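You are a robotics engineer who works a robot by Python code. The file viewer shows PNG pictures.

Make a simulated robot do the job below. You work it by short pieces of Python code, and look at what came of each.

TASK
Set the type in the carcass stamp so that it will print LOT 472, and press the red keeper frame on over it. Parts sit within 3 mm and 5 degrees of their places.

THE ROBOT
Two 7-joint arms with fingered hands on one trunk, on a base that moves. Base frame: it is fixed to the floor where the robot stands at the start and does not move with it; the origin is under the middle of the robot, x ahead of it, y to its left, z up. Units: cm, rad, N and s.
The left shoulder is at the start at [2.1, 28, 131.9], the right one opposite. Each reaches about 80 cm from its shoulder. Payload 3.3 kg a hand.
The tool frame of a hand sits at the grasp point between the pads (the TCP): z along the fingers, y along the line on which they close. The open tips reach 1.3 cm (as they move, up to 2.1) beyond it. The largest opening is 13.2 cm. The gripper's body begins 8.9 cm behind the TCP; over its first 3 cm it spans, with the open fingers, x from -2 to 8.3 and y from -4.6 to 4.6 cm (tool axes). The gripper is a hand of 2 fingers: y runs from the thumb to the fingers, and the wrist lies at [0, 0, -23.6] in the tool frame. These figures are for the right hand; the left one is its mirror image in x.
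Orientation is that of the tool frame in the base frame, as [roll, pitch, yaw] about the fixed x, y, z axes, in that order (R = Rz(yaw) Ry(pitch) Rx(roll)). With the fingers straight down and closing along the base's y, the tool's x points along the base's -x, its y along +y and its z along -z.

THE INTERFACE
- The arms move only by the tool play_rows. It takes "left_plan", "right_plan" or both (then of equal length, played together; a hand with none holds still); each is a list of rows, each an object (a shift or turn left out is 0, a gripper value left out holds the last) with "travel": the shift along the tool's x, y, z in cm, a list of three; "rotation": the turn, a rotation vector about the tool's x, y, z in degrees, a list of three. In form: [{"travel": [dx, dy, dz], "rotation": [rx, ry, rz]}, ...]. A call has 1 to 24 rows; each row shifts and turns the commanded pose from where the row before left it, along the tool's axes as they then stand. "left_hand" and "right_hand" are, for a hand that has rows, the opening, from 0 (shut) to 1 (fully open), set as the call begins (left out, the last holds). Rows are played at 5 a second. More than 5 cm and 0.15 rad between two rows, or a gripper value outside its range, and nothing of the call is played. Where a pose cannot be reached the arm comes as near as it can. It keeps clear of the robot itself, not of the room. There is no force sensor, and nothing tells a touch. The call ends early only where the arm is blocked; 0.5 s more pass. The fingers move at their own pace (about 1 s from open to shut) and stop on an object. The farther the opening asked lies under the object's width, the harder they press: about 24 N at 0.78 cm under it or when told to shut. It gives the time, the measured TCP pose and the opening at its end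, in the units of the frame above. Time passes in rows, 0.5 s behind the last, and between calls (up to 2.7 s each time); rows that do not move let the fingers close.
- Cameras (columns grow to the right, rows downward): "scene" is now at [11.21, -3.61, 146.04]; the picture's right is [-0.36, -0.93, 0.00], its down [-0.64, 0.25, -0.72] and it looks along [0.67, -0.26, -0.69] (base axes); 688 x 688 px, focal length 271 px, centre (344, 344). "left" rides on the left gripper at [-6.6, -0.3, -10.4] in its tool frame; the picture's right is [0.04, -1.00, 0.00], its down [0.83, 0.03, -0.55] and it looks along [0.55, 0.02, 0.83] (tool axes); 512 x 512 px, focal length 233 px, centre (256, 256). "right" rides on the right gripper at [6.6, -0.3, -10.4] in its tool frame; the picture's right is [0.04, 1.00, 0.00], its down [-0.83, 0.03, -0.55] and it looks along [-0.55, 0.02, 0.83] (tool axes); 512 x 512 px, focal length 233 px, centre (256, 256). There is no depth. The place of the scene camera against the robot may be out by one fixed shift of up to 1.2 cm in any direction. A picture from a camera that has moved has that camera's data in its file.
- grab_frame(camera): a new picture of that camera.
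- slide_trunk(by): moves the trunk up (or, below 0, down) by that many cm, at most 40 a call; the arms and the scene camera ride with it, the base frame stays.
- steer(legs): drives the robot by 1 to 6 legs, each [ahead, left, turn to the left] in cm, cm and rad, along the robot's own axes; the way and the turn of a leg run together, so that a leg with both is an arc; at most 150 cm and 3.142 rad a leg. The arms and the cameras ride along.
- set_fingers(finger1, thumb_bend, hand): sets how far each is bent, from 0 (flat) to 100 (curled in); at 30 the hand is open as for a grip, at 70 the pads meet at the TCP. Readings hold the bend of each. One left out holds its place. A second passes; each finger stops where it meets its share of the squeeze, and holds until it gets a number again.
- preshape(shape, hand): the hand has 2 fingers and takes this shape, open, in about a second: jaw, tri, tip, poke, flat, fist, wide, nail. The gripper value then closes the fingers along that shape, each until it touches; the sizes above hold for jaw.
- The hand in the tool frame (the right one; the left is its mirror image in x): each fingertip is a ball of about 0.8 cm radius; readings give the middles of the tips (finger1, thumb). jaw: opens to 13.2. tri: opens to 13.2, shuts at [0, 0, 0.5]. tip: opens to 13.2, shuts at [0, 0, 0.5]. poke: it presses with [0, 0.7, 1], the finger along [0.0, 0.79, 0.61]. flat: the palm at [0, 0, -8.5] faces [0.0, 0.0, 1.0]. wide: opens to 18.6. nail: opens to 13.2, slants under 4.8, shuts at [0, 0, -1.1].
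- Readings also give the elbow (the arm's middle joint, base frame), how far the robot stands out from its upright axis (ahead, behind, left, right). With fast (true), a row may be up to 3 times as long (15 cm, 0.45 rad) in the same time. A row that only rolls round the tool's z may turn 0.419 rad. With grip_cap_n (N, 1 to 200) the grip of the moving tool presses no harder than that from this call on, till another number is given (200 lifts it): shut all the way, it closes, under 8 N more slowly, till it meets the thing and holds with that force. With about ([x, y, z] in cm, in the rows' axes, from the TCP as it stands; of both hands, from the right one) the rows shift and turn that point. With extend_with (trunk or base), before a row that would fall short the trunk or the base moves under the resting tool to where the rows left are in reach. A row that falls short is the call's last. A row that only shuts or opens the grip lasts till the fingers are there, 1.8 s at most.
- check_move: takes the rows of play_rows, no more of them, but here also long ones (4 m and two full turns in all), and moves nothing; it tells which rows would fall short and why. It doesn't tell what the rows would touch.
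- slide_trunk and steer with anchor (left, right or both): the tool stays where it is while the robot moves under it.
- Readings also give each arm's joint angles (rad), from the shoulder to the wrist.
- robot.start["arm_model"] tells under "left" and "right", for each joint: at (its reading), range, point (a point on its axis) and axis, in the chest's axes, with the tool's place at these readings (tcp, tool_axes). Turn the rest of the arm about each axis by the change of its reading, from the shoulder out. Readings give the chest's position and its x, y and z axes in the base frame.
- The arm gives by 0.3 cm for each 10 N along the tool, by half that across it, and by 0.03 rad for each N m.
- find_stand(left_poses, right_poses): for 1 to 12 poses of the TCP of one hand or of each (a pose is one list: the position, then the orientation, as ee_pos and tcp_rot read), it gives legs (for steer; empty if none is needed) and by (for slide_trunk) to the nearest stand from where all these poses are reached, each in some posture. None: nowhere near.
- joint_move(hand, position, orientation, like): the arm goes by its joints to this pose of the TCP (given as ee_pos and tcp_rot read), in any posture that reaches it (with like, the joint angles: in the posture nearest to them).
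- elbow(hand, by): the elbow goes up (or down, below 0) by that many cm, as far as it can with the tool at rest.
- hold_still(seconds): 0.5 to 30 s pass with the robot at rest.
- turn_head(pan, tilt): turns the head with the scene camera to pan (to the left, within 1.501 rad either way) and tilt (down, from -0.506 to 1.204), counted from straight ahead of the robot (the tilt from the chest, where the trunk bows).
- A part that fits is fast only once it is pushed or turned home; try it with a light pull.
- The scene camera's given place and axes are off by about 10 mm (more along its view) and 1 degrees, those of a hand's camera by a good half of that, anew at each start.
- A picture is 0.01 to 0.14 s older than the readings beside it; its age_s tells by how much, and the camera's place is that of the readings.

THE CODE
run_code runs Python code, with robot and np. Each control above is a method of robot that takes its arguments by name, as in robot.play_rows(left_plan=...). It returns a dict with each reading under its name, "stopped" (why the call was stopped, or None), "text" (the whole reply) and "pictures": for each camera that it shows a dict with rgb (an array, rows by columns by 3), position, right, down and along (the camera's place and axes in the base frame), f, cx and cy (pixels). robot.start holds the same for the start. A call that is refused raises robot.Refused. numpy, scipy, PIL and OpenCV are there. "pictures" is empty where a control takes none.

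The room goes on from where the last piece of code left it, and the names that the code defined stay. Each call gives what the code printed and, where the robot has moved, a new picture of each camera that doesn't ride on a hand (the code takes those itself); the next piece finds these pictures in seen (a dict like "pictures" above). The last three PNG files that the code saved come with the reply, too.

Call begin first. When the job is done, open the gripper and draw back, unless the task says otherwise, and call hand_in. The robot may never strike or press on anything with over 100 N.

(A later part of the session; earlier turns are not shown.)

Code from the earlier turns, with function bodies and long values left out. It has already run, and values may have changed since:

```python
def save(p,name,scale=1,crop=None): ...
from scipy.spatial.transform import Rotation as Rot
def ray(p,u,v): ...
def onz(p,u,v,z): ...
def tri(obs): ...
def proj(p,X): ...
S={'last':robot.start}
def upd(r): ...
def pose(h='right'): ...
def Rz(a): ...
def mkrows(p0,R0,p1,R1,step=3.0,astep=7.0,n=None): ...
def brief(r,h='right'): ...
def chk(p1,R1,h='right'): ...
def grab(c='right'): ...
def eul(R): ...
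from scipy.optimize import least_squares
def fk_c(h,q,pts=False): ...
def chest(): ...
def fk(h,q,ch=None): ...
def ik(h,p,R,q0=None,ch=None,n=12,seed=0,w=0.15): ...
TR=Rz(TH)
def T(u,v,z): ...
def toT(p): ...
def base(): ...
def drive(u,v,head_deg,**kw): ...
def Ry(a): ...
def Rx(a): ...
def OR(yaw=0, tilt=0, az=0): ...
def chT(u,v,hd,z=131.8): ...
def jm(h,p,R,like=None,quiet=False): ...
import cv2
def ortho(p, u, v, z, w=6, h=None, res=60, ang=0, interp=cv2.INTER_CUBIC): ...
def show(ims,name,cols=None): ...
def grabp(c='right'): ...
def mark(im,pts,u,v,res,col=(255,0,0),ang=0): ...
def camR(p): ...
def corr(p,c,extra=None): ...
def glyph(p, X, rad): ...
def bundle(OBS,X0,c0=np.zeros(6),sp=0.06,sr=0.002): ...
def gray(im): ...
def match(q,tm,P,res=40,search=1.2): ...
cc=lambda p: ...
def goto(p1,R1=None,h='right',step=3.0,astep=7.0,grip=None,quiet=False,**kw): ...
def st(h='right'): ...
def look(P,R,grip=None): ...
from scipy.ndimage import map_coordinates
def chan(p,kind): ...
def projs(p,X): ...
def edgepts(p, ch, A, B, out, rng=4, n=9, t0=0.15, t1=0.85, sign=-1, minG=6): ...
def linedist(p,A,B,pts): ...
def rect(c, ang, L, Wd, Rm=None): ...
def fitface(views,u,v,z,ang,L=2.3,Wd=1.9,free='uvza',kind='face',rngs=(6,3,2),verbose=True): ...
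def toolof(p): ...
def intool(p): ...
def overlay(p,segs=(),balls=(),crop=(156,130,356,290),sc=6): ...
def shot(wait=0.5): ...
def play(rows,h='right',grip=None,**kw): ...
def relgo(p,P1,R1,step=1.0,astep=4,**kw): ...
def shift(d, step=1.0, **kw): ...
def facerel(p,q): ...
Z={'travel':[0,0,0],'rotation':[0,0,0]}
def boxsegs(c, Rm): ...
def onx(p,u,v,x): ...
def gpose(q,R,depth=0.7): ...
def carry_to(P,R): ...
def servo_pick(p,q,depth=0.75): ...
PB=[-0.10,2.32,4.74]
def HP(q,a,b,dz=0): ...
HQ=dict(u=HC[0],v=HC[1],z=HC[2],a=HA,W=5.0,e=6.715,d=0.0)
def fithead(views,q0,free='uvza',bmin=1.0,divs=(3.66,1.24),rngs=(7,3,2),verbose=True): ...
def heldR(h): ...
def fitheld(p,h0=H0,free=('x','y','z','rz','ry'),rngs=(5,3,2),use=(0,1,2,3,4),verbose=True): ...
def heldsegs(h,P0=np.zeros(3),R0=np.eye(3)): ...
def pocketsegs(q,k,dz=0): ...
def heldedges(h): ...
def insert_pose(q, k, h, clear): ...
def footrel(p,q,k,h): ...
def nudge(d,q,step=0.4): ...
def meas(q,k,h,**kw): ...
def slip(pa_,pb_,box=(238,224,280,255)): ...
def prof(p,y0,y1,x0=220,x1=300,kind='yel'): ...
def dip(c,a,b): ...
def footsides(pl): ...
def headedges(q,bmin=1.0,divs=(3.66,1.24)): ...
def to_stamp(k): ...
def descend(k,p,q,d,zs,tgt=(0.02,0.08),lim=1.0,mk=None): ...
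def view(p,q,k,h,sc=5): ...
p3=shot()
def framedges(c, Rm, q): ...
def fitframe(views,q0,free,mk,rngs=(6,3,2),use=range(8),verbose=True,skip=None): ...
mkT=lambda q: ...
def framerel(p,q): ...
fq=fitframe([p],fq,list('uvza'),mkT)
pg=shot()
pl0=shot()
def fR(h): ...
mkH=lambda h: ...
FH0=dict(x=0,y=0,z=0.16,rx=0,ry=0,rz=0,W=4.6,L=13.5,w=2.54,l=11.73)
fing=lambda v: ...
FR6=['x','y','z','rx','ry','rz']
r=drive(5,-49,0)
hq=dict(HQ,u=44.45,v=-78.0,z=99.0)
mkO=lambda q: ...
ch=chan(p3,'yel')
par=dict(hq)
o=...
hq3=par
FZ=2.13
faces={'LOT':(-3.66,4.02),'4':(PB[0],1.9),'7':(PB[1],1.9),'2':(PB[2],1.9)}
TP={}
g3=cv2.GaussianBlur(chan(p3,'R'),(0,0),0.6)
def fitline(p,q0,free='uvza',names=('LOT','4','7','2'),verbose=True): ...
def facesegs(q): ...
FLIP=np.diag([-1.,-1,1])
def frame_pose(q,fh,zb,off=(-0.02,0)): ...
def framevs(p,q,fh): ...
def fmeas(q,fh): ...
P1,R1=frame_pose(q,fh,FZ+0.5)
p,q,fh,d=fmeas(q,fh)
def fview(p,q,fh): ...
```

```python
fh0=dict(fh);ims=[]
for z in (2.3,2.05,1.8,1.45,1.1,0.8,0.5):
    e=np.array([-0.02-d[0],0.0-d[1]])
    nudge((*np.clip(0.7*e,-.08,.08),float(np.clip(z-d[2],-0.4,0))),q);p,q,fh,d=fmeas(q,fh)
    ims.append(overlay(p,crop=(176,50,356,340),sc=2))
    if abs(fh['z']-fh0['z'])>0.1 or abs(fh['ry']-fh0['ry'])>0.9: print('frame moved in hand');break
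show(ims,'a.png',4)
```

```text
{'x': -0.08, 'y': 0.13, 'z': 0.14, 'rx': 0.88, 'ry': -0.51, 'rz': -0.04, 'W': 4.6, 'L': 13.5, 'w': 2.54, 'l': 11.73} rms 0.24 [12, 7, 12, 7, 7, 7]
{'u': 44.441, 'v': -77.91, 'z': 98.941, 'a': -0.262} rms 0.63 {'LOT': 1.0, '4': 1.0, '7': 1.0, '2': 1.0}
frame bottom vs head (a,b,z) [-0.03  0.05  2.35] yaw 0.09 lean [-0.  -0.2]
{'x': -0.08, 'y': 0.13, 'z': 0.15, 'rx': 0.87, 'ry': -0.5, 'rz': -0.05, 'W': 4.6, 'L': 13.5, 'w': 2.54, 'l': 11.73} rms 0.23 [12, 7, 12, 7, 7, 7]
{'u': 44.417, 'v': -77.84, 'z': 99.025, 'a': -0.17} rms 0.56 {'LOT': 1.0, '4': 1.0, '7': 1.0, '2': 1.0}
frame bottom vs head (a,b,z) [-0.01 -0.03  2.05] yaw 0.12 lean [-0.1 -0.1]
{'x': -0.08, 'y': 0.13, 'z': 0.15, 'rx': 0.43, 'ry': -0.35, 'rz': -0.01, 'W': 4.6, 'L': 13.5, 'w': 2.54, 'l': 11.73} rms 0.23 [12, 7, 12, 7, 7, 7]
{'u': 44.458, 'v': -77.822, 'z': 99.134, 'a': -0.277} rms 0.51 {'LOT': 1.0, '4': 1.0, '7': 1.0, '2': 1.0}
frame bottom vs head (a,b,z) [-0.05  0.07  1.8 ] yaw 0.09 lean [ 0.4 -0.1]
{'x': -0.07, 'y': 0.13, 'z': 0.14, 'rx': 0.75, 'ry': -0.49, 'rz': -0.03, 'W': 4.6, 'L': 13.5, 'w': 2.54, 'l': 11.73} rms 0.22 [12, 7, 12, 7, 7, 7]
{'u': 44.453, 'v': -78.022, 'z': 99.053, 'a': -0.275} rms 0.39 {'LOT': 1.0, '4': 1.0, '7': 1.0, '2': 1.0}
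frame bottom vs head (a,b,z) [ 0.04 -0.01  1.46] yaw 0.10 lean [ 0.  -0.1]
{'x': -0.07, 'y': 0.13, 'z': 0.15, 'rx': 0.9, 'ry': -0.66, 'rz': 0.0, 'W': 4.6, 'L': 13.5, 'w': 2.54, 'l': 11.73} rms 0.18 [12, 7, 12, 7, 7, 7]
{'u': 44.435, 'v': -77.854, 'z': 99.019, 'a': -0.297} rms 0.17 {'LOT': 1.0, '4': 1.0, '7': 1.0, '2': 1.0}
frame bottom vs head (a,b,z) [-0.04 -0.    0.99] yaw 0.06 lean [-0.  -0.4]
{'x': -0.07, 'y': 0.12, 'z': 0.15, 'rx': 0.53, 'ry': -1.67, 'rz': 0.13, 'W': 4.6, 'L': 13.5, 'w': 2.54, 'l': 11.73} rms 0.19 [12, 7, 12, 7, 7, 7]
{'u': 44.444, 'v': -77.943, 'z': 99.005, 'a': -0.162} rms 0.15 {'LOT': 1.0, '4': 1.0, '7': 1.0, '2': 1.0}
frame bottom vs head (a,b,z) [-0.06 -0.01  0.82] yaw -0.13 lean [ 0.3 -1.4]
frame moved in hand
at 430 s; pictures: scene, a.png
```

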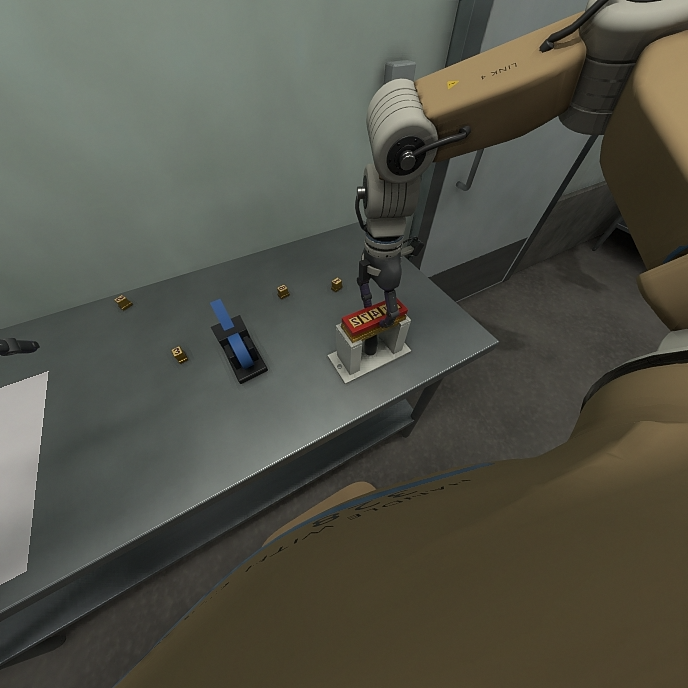

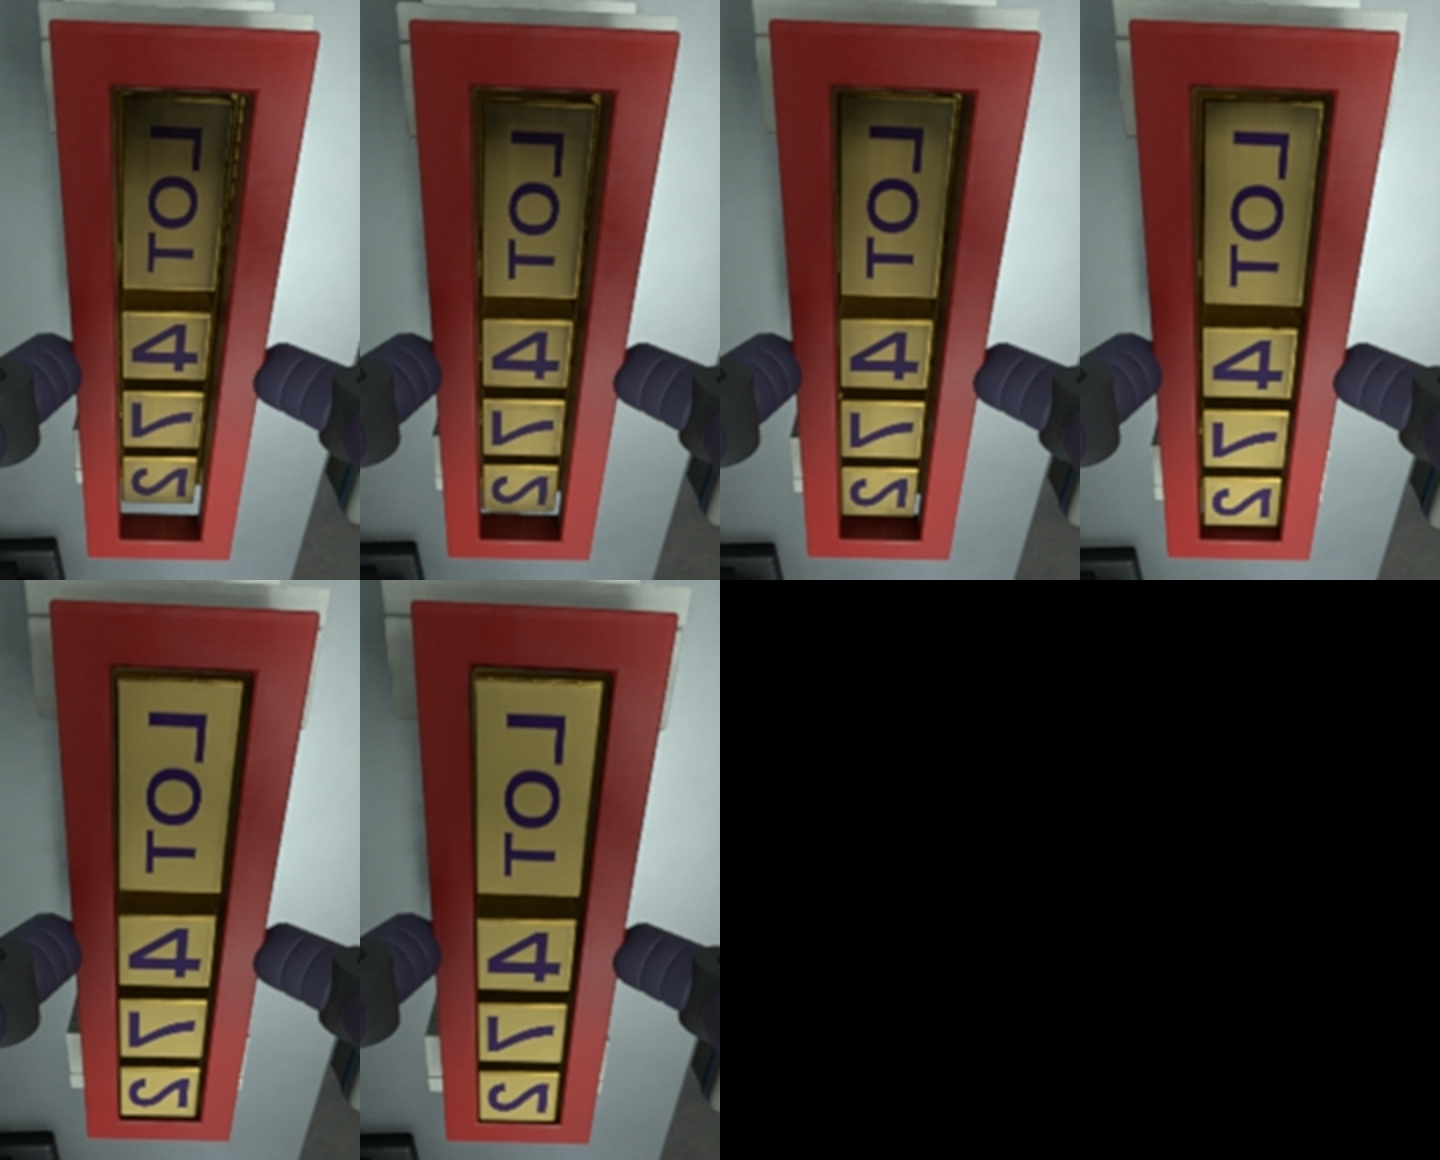

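```python
nudge((0.08,0.02,0),q);p,q,fh,d=fmeas(q,fh);ims=[overlay(p,crop=(176,50,356,340),sc=2)]
for i in range(3):
    e=np.array([0.01-d[0],0.02-d[1]])
    nudge((*np.clip(0.6*e,-.06,.06),-0.18),q);p,q,fh,d=fmeas(q,fh)
    ims.append(overlay(p,crop=(176,50,356,340),sc=2))
    if abs(fh['z']-fh0['z'])>0.1 or abs(fh['ry'])>3: print('frame moved in hand');break
show(ims,'a.png',4)
```

```text
{'x': -0.07, 'y': 0.12, 'z': 0.15, 'rx': 0.78, 'ry': -0.6, 'rz': -0.01, 'W': 4.6, 'L': 13.5, 'w': 2.54, 'l': 11.73} rms 0.18 [12, 7, 12, 7, 7, 7]
{'u': 44.429, 'v': -77.913, 'z': 99.071, 'a': -0.168} rms 0.15 {'LOT': 1.0, '4': 1.0, '7': 1.0, '2': 1.0}
frame bottom vs head (a,b,z) [-0.02  0.02  0.88] yaw 0.02 lean [ 0.1 -0.2]
{'x': -0.07, 'y': 0.13, 'z': 0.13, 'rx': 1.08, 'ry': -0.62, 'rz': 0.11, 'W': 4.6, 'L': 13.5, 'w': 2.54, 'l': 11.73} rms 0.42 [12, 7, 12, 7, 7, 7]
{'u': 44.483, 'v': -77.928, 'z': 99.062, 'a': -0.195} rms 0.15 {'LOT': 1.0, '4': 1.0, '7': 1.0, '2': 0.99}
frame bottom vs head (a,b,z) [0.07 0.04 0.68] yaw -0.12 lean [-0.2 -0.3]
{'x': -0.07, 'y': 0.12, 'z': 0.16, 'rx': 0.52, 'ry': -1.32, 'rz': 0.01, 'W': 4.6, 'L': 13.5, 'w': 2.54, 'l': 11.73} rms 0.23 [12, 7, 12, 7, 0, 7]
{'u': 44.343, 'v': -77.889, 'z': 99.071, 'a': -0.224} rms 0.16 {'LOT': 1.0, '4': 1.0, '7': 1.0, '2': 0.97}
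frame bottom vs head (a,b,z) [ 0.02 -0.06  0.52] yaw -0.01 lean [ 0.4 -1. ]
{'x': -0.06, 'y': 0.13, 'z': 0.15, 'rx': 0.45, 'ry': -0.98, 'rz': 0.06, 'W': 4.6, 'L': 13.5, 'w': 2.54, 'l': 11.73} rms 0.27 [12, 7, 12, 7, 0, 7]
{'u': 44.386, 'v': -77.954, 'z': 99.088, 'a': -0.2} rms 0.16 {'LOT': 1.0, '4': 1.0, '7': 1.0, '2': 0.99}
frame bottom vs head (a,b,z) [ 0.06 -0.02  0.28] yaw -0.08 lean [ 0.5 -0.7]
at 434 s; pictures: scene, a.png
```

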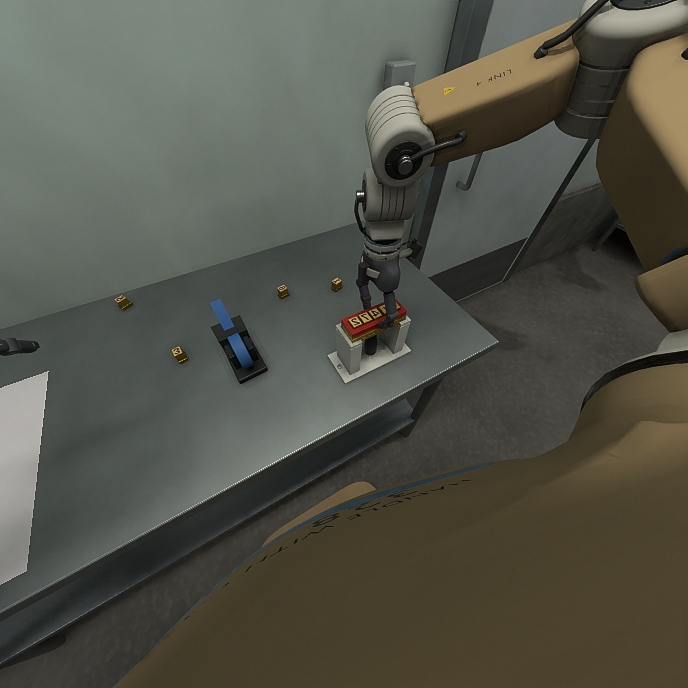

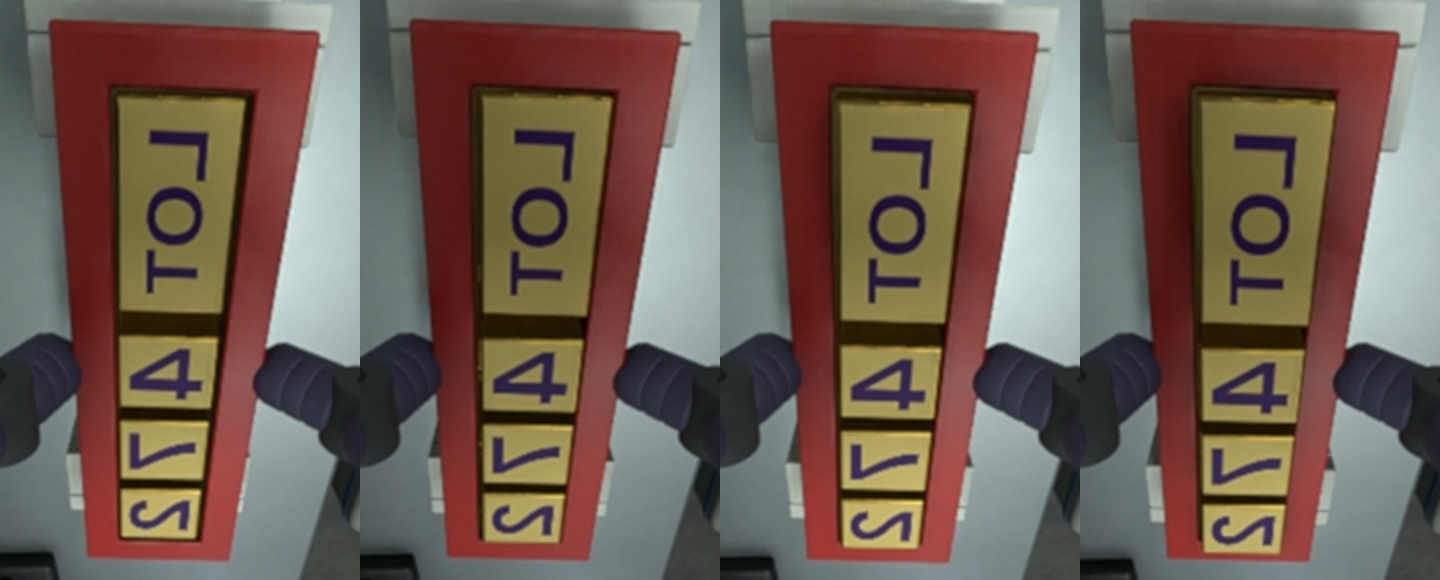

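```python
ims=[]
def fmeas(q,fh):
    p=shot();fh=fitframe([intool(p)],fh,FR6,mkH,rngs=(4,2),skip=fing,use=(0,1,2,7));q=fitline(p,q);return p,q,fh,framevs(p,q,fh)
for i in range(3):
    e=np.array([0.01-d[0],0.02-d[1]])
    nudge((*np.clip(0.5*e,-.04,.04),-0.14),q);p,q,fh,d=fmeas(q,fh);print(S['last']['right_finger_gap'],S['last']['right_fingertips'])
    ims.append(overlay(p,crop=(176,50,356,350),sc=2))
    if abs(fh['z']-fh0['z'])>0.12 or abs(fh['ry'])>3: print('frame moved in hand');break
show(ims,'a.png',3)
```

```text
{'x': -0.05, 'y': 0.13, 'z': 0.12, 'rx': 0.99, 'ry': -0.82, 'rz': 0.01, 'W': 4.6, 'L': 13.5, 'w': 2.54, 'l': 11.73} rms 0.30 [12, 7, 12, 7]
{'u': 44.478, 'v': -77.911, 'z': 99.124, 'a': -0.235} rms 0.16 {'LOT': 1.0, '4': 1.0, '7': 1.0, '2': 1.0}
frame bottom vs head (a,b,z) [-0.01 -0.03  0.17] yaw 0.00 lean [-0.1 -0.5]
4.11 [[0.01, 2.97, 0.46], [-0.01, -2.77, 0.53]]
{'x': -0.04, 'y': 0.13, 'z': 0.09, 'rx': 0.96, 'ry': -0.84, 'rz': 0.03, 'W': 4.6, 'L': 13.5, 'w': 2.54, 'l': 11.73} rms 0.28 [12, 7, 12, 7]
{'u': 44.481, 'v': -77.913, 'z': 99.13, 'a': -0.225} rms 0.16 {'LOT': 1.0, '4': 1.0, '7': 1.0, '2': 1.0}
frame bottom vs head (a,b,z) [0.02 0.01 0.14] yaw -0.04 lean [-0.2 -0.5]
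4.11 [[0.01, 2.97, 0.46], [-0.01, -2.77, 0.53]]
{'x': -0.05, 'y': 0.14, 'z': 0.05, 'rx': 1.42, 'ry': -0.82, 'rz': 0.05, 'W': 4.6, 'L': 13.5, 'w': 2.54, 'l': 11.73} rms 0.30 [12, 7, 12, 7]
{'u': 44.464, 'v': -78.033, 'z': 99.075, 'a': -0.074} rms 0.16 {'LOT': 1.0, '4': 1.0, '7': 1.0, '2': 1.0}
frame bottom vs head (a,b,z) [ 0.02 -0.01  0.16] yaw -0.06 lean [-0.7 -0.5]
4.11 [[0.01, 2.97, 0.46], [0.03, -2.84, 0.45]]
at 437 s; pictures: scene, a.png
```

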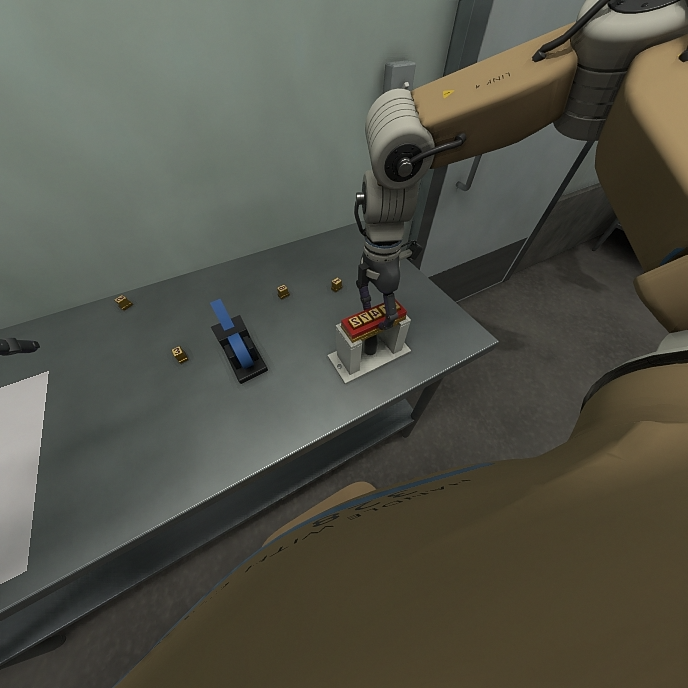

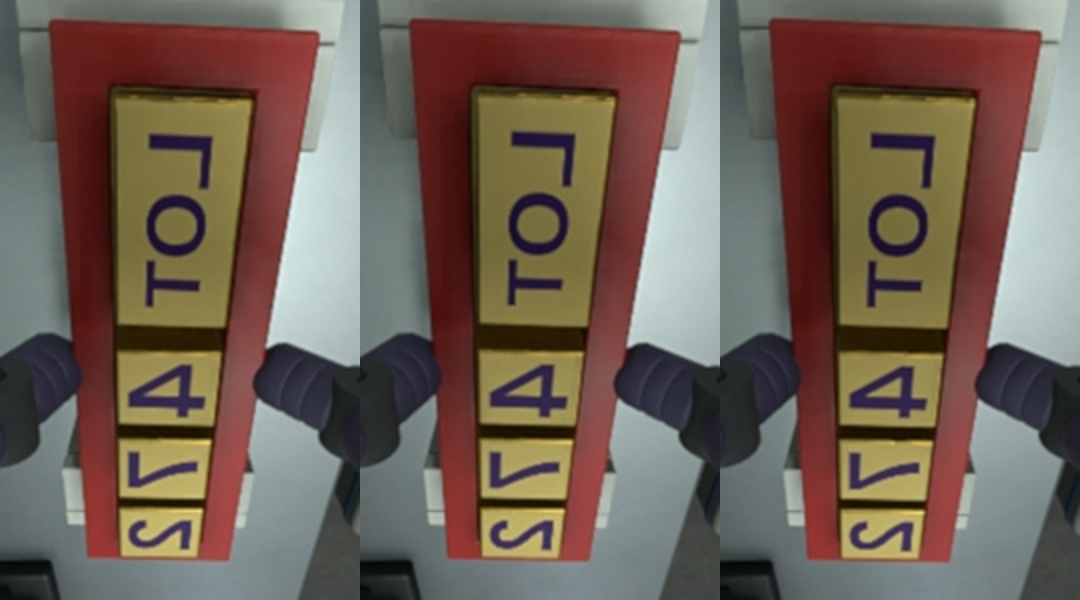

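```python
nudge((0,0,0.2),q);play([Z],grip=0.47);p=shot()
nudge((0,0,6.5),q,step=1.2)
goto(T(43,-78,107),OR(0,0));
goto(T(41,-78,106),OR(0,25));G1=shot();save(G1,'a.png',4,(100,30,412,250))
```

```text
t 443.3 right T [ 43.07 -78.2  106.83] yaw -0.0 z [-0.    -0.007 -1.   ] gap 6.22 q [ 2.12  0.65 -2.06  1.9  -1.3   0.35  1.19]
t 444.4 right T [ 41.03 -77.92 105.98] yaw -0.3 z [ 0.426 -0.001 -0.905] gap 6.22 q [ 2.15  0.8  -2.07  2.5  -1.25 -0.26  1.64]
at 445 s; pictures: scene, a.png
```

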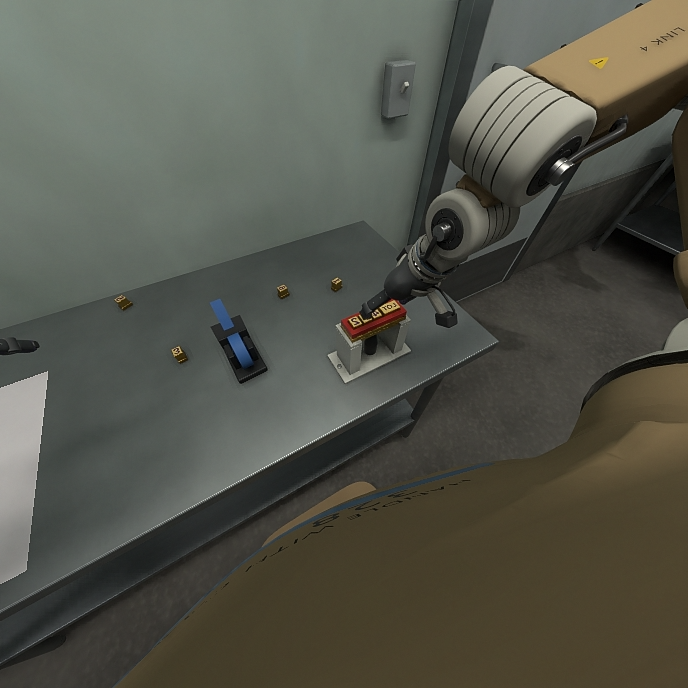

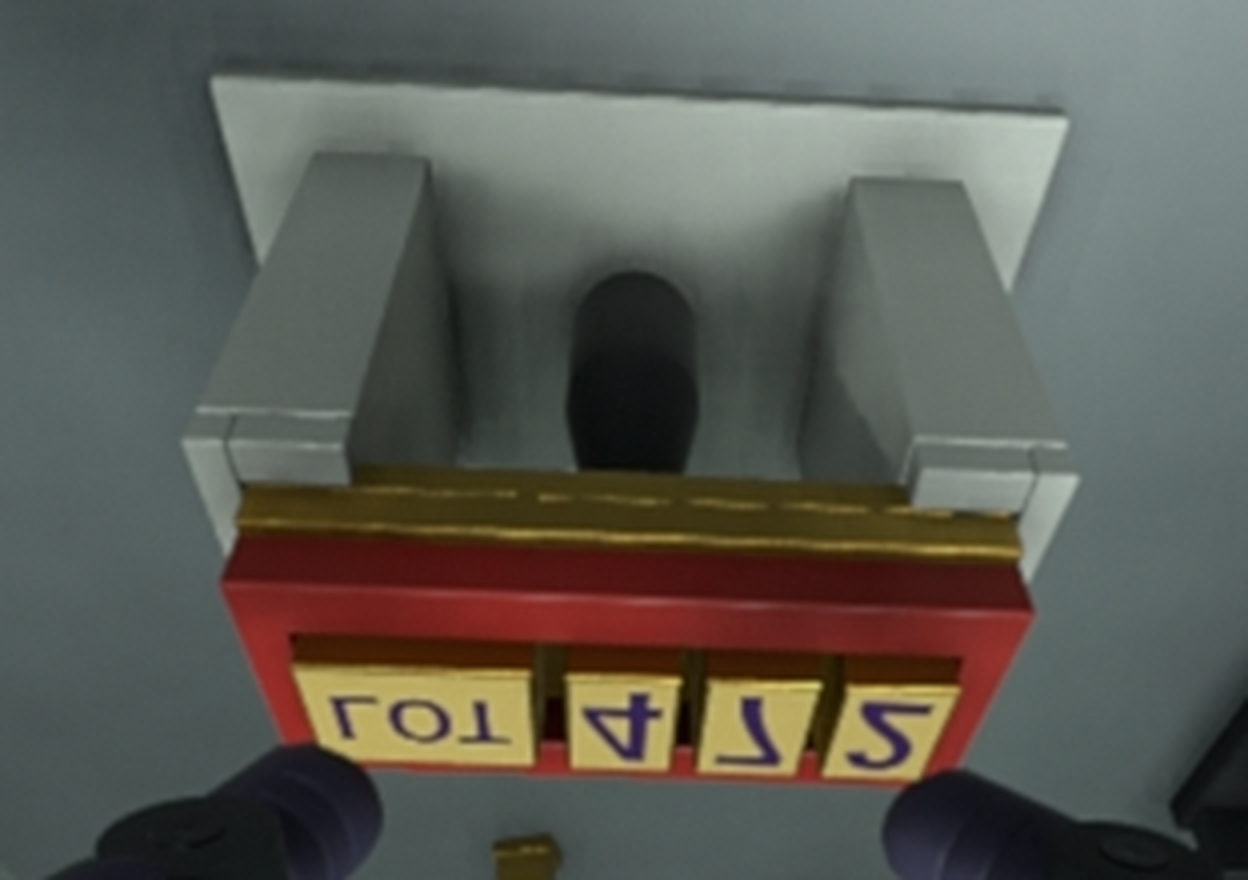

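```python
def lowview():
    goto(T(43,-78,108),OR(0,20),grip=1.0)
    drive(-16,-49,0);st()
    goto(T(28,-78,104),OR(0,45))
    goto(T(35,-78,99.5),OR(0,55));return shot()
def side(p,q,a=-2.3,w=16,h=7,res=90):
    jj,ii=np.meshgrid(np.arange(int(w*res)),np.arange(int(h*res)))
    L_=np.stack([np.full(jj.shape,a),(w*res/2-jj)/res,(h*res/2-ii)/res],-1)
    uv=projs(p,HP(q,0,0)+L_@(TR@Rz(q['a'])).T)-.5
    return cv2.remap(np.asarray(p['rgb']).astype(np.uint8),uv[...,0].astype(np.float32),uv[...,1].astype(np.float32),cv2.INTER_CUBIC)
L1=lowview();print(toT(L1['position']))
qs=dict(q,u=44.45,v=-77.95,z=99.05,a=-0.2)
save(L1,'a.png',2);show([side(L1,qs)],'b.png')
```

```text
t 445.7 right T [ 42.82 -77.95 107.99] yaw 0.2 z [ 0.34  -0.003 -0.94 ] gap 12.66 q [ 2.19  0.8  -2.03  2.33 -1.25 -0.05  1.48]
stop None base [-16.405 -48.896   0.   ] -0.018759342216338126
t 448.0 right T [ 21.5  -77.55 108.04] yaw 0.1 z [ 0.343 -0.002 -0.939] gap 13.21 q [ 2.19  0.8  -2.03  2.33 -1.25 -0.05  1.48]
t 449.7 right T [ 28.22 -77.74 103.85] yaw 0.1 z [ 0.71   0.002 -0.705] gap 13.21 q [ 1.88  0.84 -2.11  2.35 -1.08 -0.85  1.38]
t 450.7 right T [ 34.88 -78.13  99.59] yaw -0.2 z [ 0.813 -0.002 -0.582] gap 13.21 q [ 1.6   0.89 -2.17  2.06 -0.28 -1.01  0.61]
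[ 23.525 -78.203 100.963]
at 451 s; pictures: scene, a.png, b.png
```

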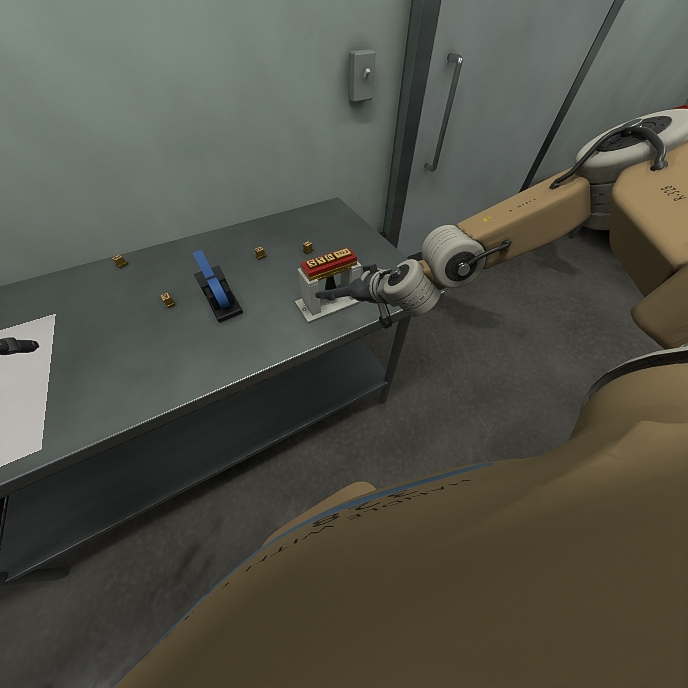

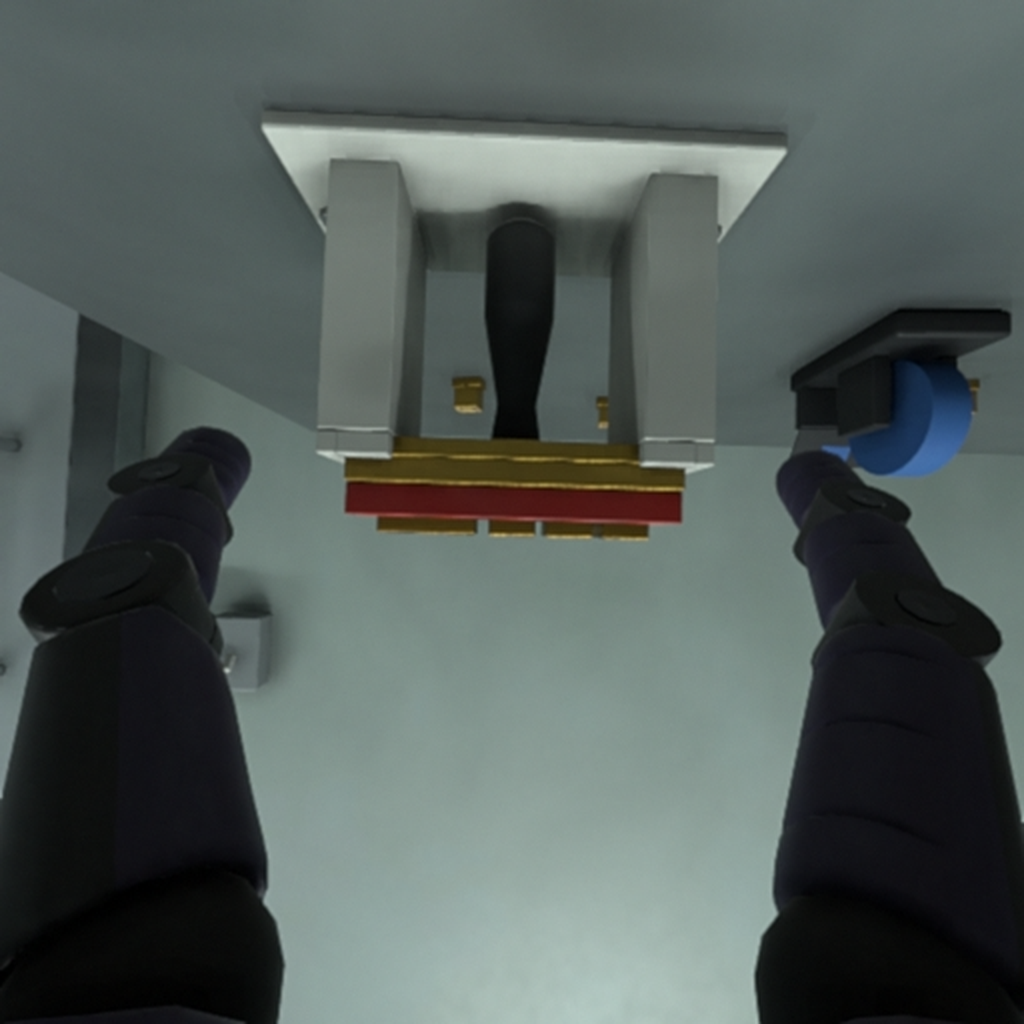

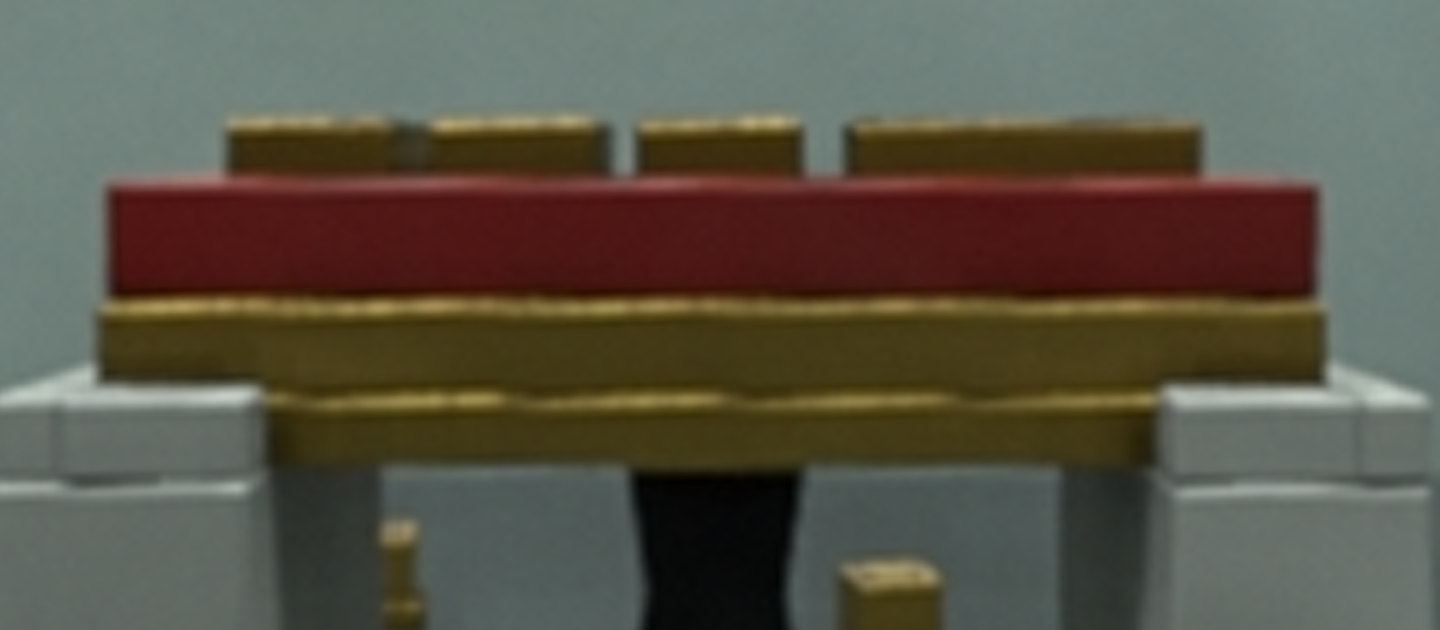

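```python
goto(T(28,-78,105),OR(0,40))
goto(T(23,-78,108),OR(45,0),grip=0.19)
drive(5,-49,0);st()
goto(T(44.45,-78,106),OR(89.8,0));p=shot();q=fitline(p,qs);print(S['last']['right_fingertips'],S['last']['right_finger_gap'])
def tips_vs(p,q):
    P0,R0=toolof(p);M=TR@Rz(q['a']);t=np.array([M.T@(P0+R0@np.array(f)-HP(q,0,0)) for f in S['last']['right_fingertips']]);print('tips vs head',np.round(t,2).tolist());return t
t=tips_vs(p,q)
def over(b,z,q,p):
    ft=np.mean(S['last']['right_fingertips'],0);R=OR(90+q['a'],0);relgo(p,HP(q,0,b,z)-R@ft,R,step=0.8);p=shot();q=fitline(p,q);return p,q,tips_vs(p,q)
p,q,t=over(0,3.4,q,p)
p,q,t=over(0,2.5,q,p)
show([overlay(p,facesegs(q),balls=[(toolof(p)[0]+toolof(p)[1]@np.array(f),0.8) for f in S['last']['right_fingertips']],crop=(146,50,366,350),sc=4)],'a.png')
```

```text
t 452.3 right T [ 28.05 -78.13 104.79] yaw 0.2 z [ 0.651  0.002 -0.759] gap 13.21 q [ 1.88  0.87 -2.    2.33 -1.17 -0.68  1.36]
t 454.9 right T [ 23.15 -77.85 108.09] yaw 44.9 z [-0.009  0.002 -1.   ] gap 2.54 q [ 2.16  0.62 -2.12  1.82 -1.28  0.41  0.35]
stop None base [  4.491 -49.099   0.   ] -0.018759342216338126
t 457.5 right T [ 44.16 -78.16 107.98] yaw 44.6 z [-0.009  0.002 -1.   ] gap 2.53 q [ 2.16  0.62 -2.12  1.82 -1.28  0.41  0.34]
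t 459.4 right T [ 44.34 -78.08 105.98] yaw 90.1 z [-0.003 -0.    -1.   ] gap 2.53 q [ 2.16  0.59 -2.21  1.83 -1.17  0.39 -0.41]
{'u': 44.429, 'v': -77.938, 'z': 98.935, 'a': -0.235} rms 0.21 {'LOT': 1.0, '4': 1.0, '7': 1.0, '2': 0.99}
[[0.01, 2.01, 0.54], [-0.03, -2.08, 0.39]] 2.53
tips vs head [[-2.11, -0.06, 6.53], [1.98, -0.01, 6.67]]
{'u': 44.473, 'v': -77.878, 'z': 99.022, 'a': -0.261} rms 0.20 {'LOT': 1.0, '4': 1.0, '7': 1.0, '2': 0.98}
tips vs head [[-2.04, 0.01, 3.39], [2.05, 0.05, 3.53]]
{'u': 44.596, 'v': -77.941, 'z': 98.928, 'a': -0.279} rms 0.18 {'LOT': 1.0, '4': 1.0, '7': 1.0, '2': 0.97}
tips vs head [[-2.04, -0.05, 2.38], [2.05, -0.03, 2.54]]
at 463 s; pictures: scene, a.png
```

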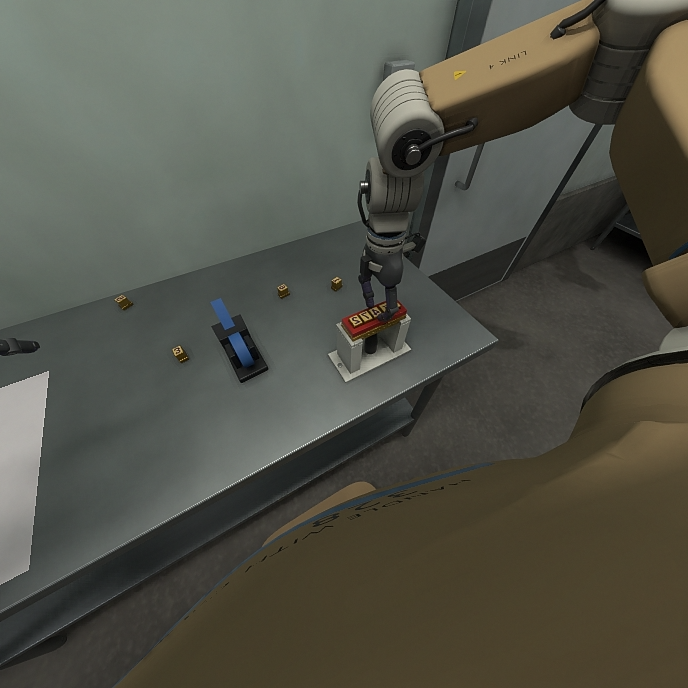

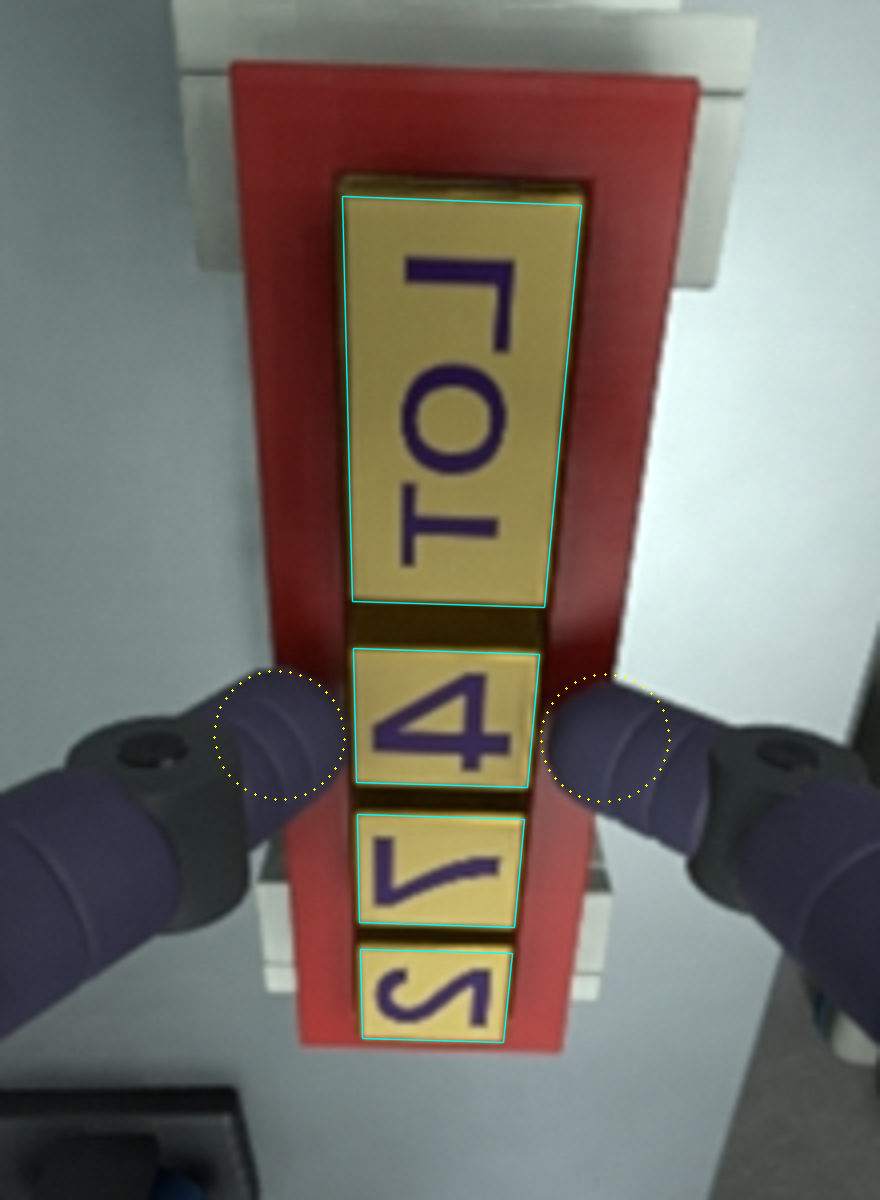

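```python
def tcpz(p,q): return ((TR@Rz(q['a'])).T@(toolof(p)[0]-HP(q,0,0)))[2]
play([Z],grip_cap_n=200);p=shot();q=fitline(p,q,verbose=False)
def press(p,q,Fmax=33,nmax=8):
    z0=tcpz(p,q);cmd=0;ims=[]
    for i in range(nmax):
        r=upd(robot.play_rows(right_plan=[{'travel':[0,0,0.15]}]*2));cmd+=0.3
        p=cc(grabp());q=fitline(p,q,verbose=False);act=z0-tcpz(p,q);F=(cmd-act)/0.03
        print('cmd %.2f act %.2f F~%.0f'%(cmd,act,F),r['stopped'],r['right_finger_gap'],end=' ');tips_vs(p,q)
        ims.append(overlay(p,crop=(176,130,346,320),sc=2))
        if F>Fmax or r['stopped'] or act>1.3: break
    show(ims,'a.png',4);return p,q,cmd
p,q,cmd=press(p,q,Fmax=28,nmax=6)
```

```text
cmd 0.30 act 0.19 F~4 None 2.54 tips vs head [[-2.0, -0.02, 2.19], [2.09, -0.0, 2.36]]
cmd 0.60 act 0.24 F~12 None 2.58 tips vs head [[-2.03, -0.03, 2.14], [2.06, -0.02, 2.31]]
cmd 0.90 act 0.24 F~22 None 2.56 tips vs head [[-1.97, -0.03, 2.14], [2.02, -0.09, 2.24]]
cmd 1.20 act 0.26 F~31 None 2.62 tips vs head [[-2.03, -0.03, 2.12], [2.11, -0.02, 2.31]]
at 467 s; pictures: scene, a.png
```

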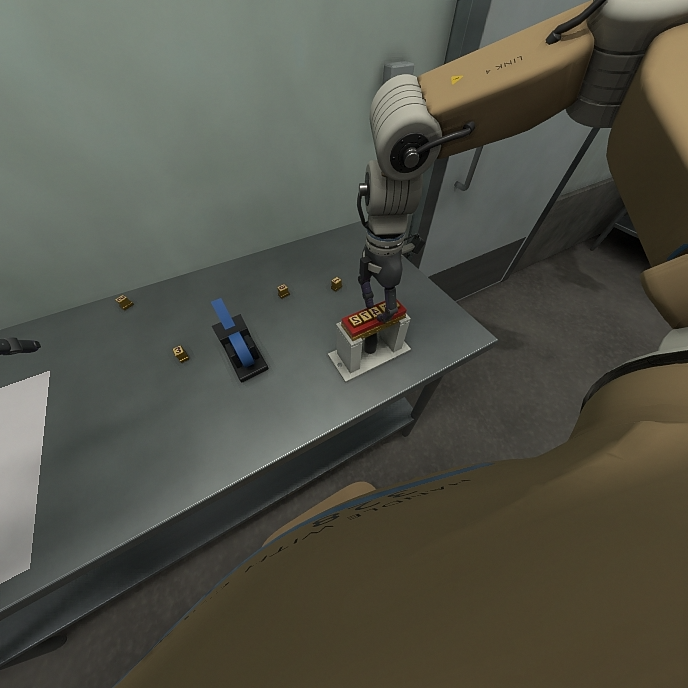

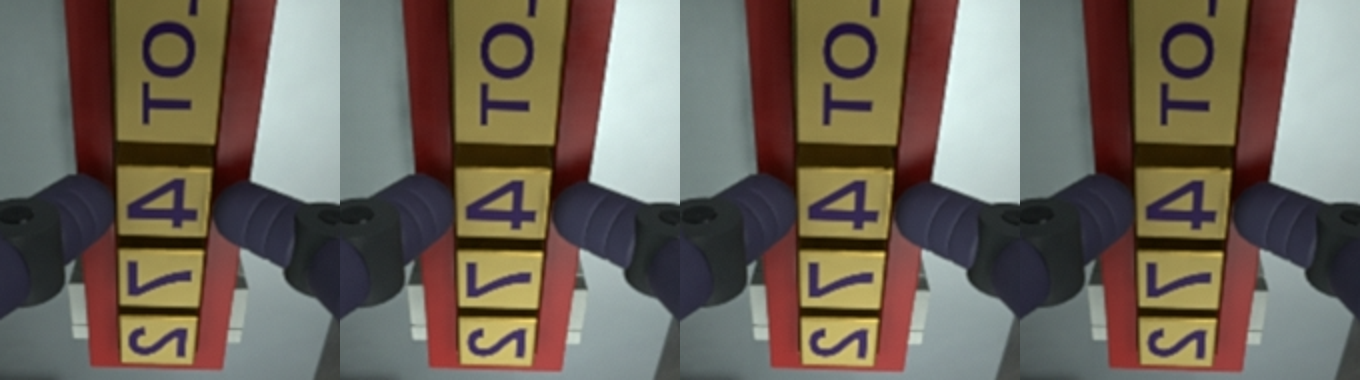

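```python
upd(robot.hold_still(seconds=1))
play([{'travel':[0,0,-0.4]}]*5);p=shot();q=fitline(p,q);tips_vs(p,q)
play([Z],grip=0.46);p=shot();q=fitline(p,q);tips_vs(p,q)
mkF=lambda f:framedges(HP(q,f['A'],f['B'],f['Z']),TR@Rz(q['a']+f['Y'])@Rx(f['P']),f)
FF0=dict(A=0,B=0,Z=1.37,Y=0,P=0,W=4.6,L=13.5,w=2.54,l=11.73)
def frame_on_head(p): return fitframe([p],FF0,list('ABZYP'),mkF,rngs=(4,2),use=(0,1,2,3),skip=fing)
frame_on_head(p)
p,q,t=over(0,1.1,q,p);frame_on_head(p)
pre=p
r=play([Z],grip=0,grip_cap_n=3);r=play([Z,Z]);print(r['right_finger_gap'])
p=shot();q=fitline(p,q);tips_vs(p,q);frame_on_head(p)
show([overlay(x,crop=(146,50,366,350),sc=3) for x in (pre,p)],'a.png')
```

```text
{'u': 44.429, 'v': -77.992, 'z': 99.021, 'a': -0.243} rms 0.19 {'LOT': 1.0, '4': 1.0, '7': 1.0, '2': 0.99}
tips vs head [[-2.13, -0.11, 3.05], [2.19, -0.1, 3.19]]
{'u': 44.434, 'v': -77.995, 'z': 99.027, 'a': -0.238} rms 0.20 {'LOT': 1.0, '4': 1.0, '7': 1.0, '2': 0.99}
tips vs head [[-3.79, -0.05, 3.1], [3.76, -0.15, 3.28]]
{'A': 0.01, 'B': 0.0, 'Z': 1.32, 'Y': 0.01, 'P': 0.39, 'W': 4.6, 'L': 13.5, 'w': 2.54, 'l': 11.73} rms 0.20 [12, 7, 14, 7]
{'u': 44.458, 'v': -77.93, 'z': 99.042, 'a': -0.135} rms 0.15 {'LOT': 1.0, '4': 1.0, '7': 1.0, '2': 1.0}
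tips vs head [[-3.81, 0.05, 1.02], [3.74, 0.02, 1.18]]
{'A': 0.01, 'B': -0.0, 'Z': 1.33, 'Y': -0.02, 'P': 0.51, 'W': 4.6, 'L': 13.5, 'w': 2.54, 'l': 11.73} rms 0.27 [12, 7, 12, 7]
4.18
{'u': 44.437, 'v': -77.844, 'z': 98.948, 'a': -0.124} rms 0.16 {'LOT': 1.0, '4': 1.0, '7': 1.0, '2': 1.0}
tips vs head [[-2.85, 0.05, 1.17], [3.0, 0.06, 1.15]]
{'A': 0.01, 'B': -0.0, 'Z': 1.34, 'Y': -0.02, 'P': 0.47, 'W': 4.6, 'L': 13.5, 'w': 2.54, 'l': 11.73} rms 0.27 [12, 7, 12, 7]
at 475 s; pictures: scene, a.png
```

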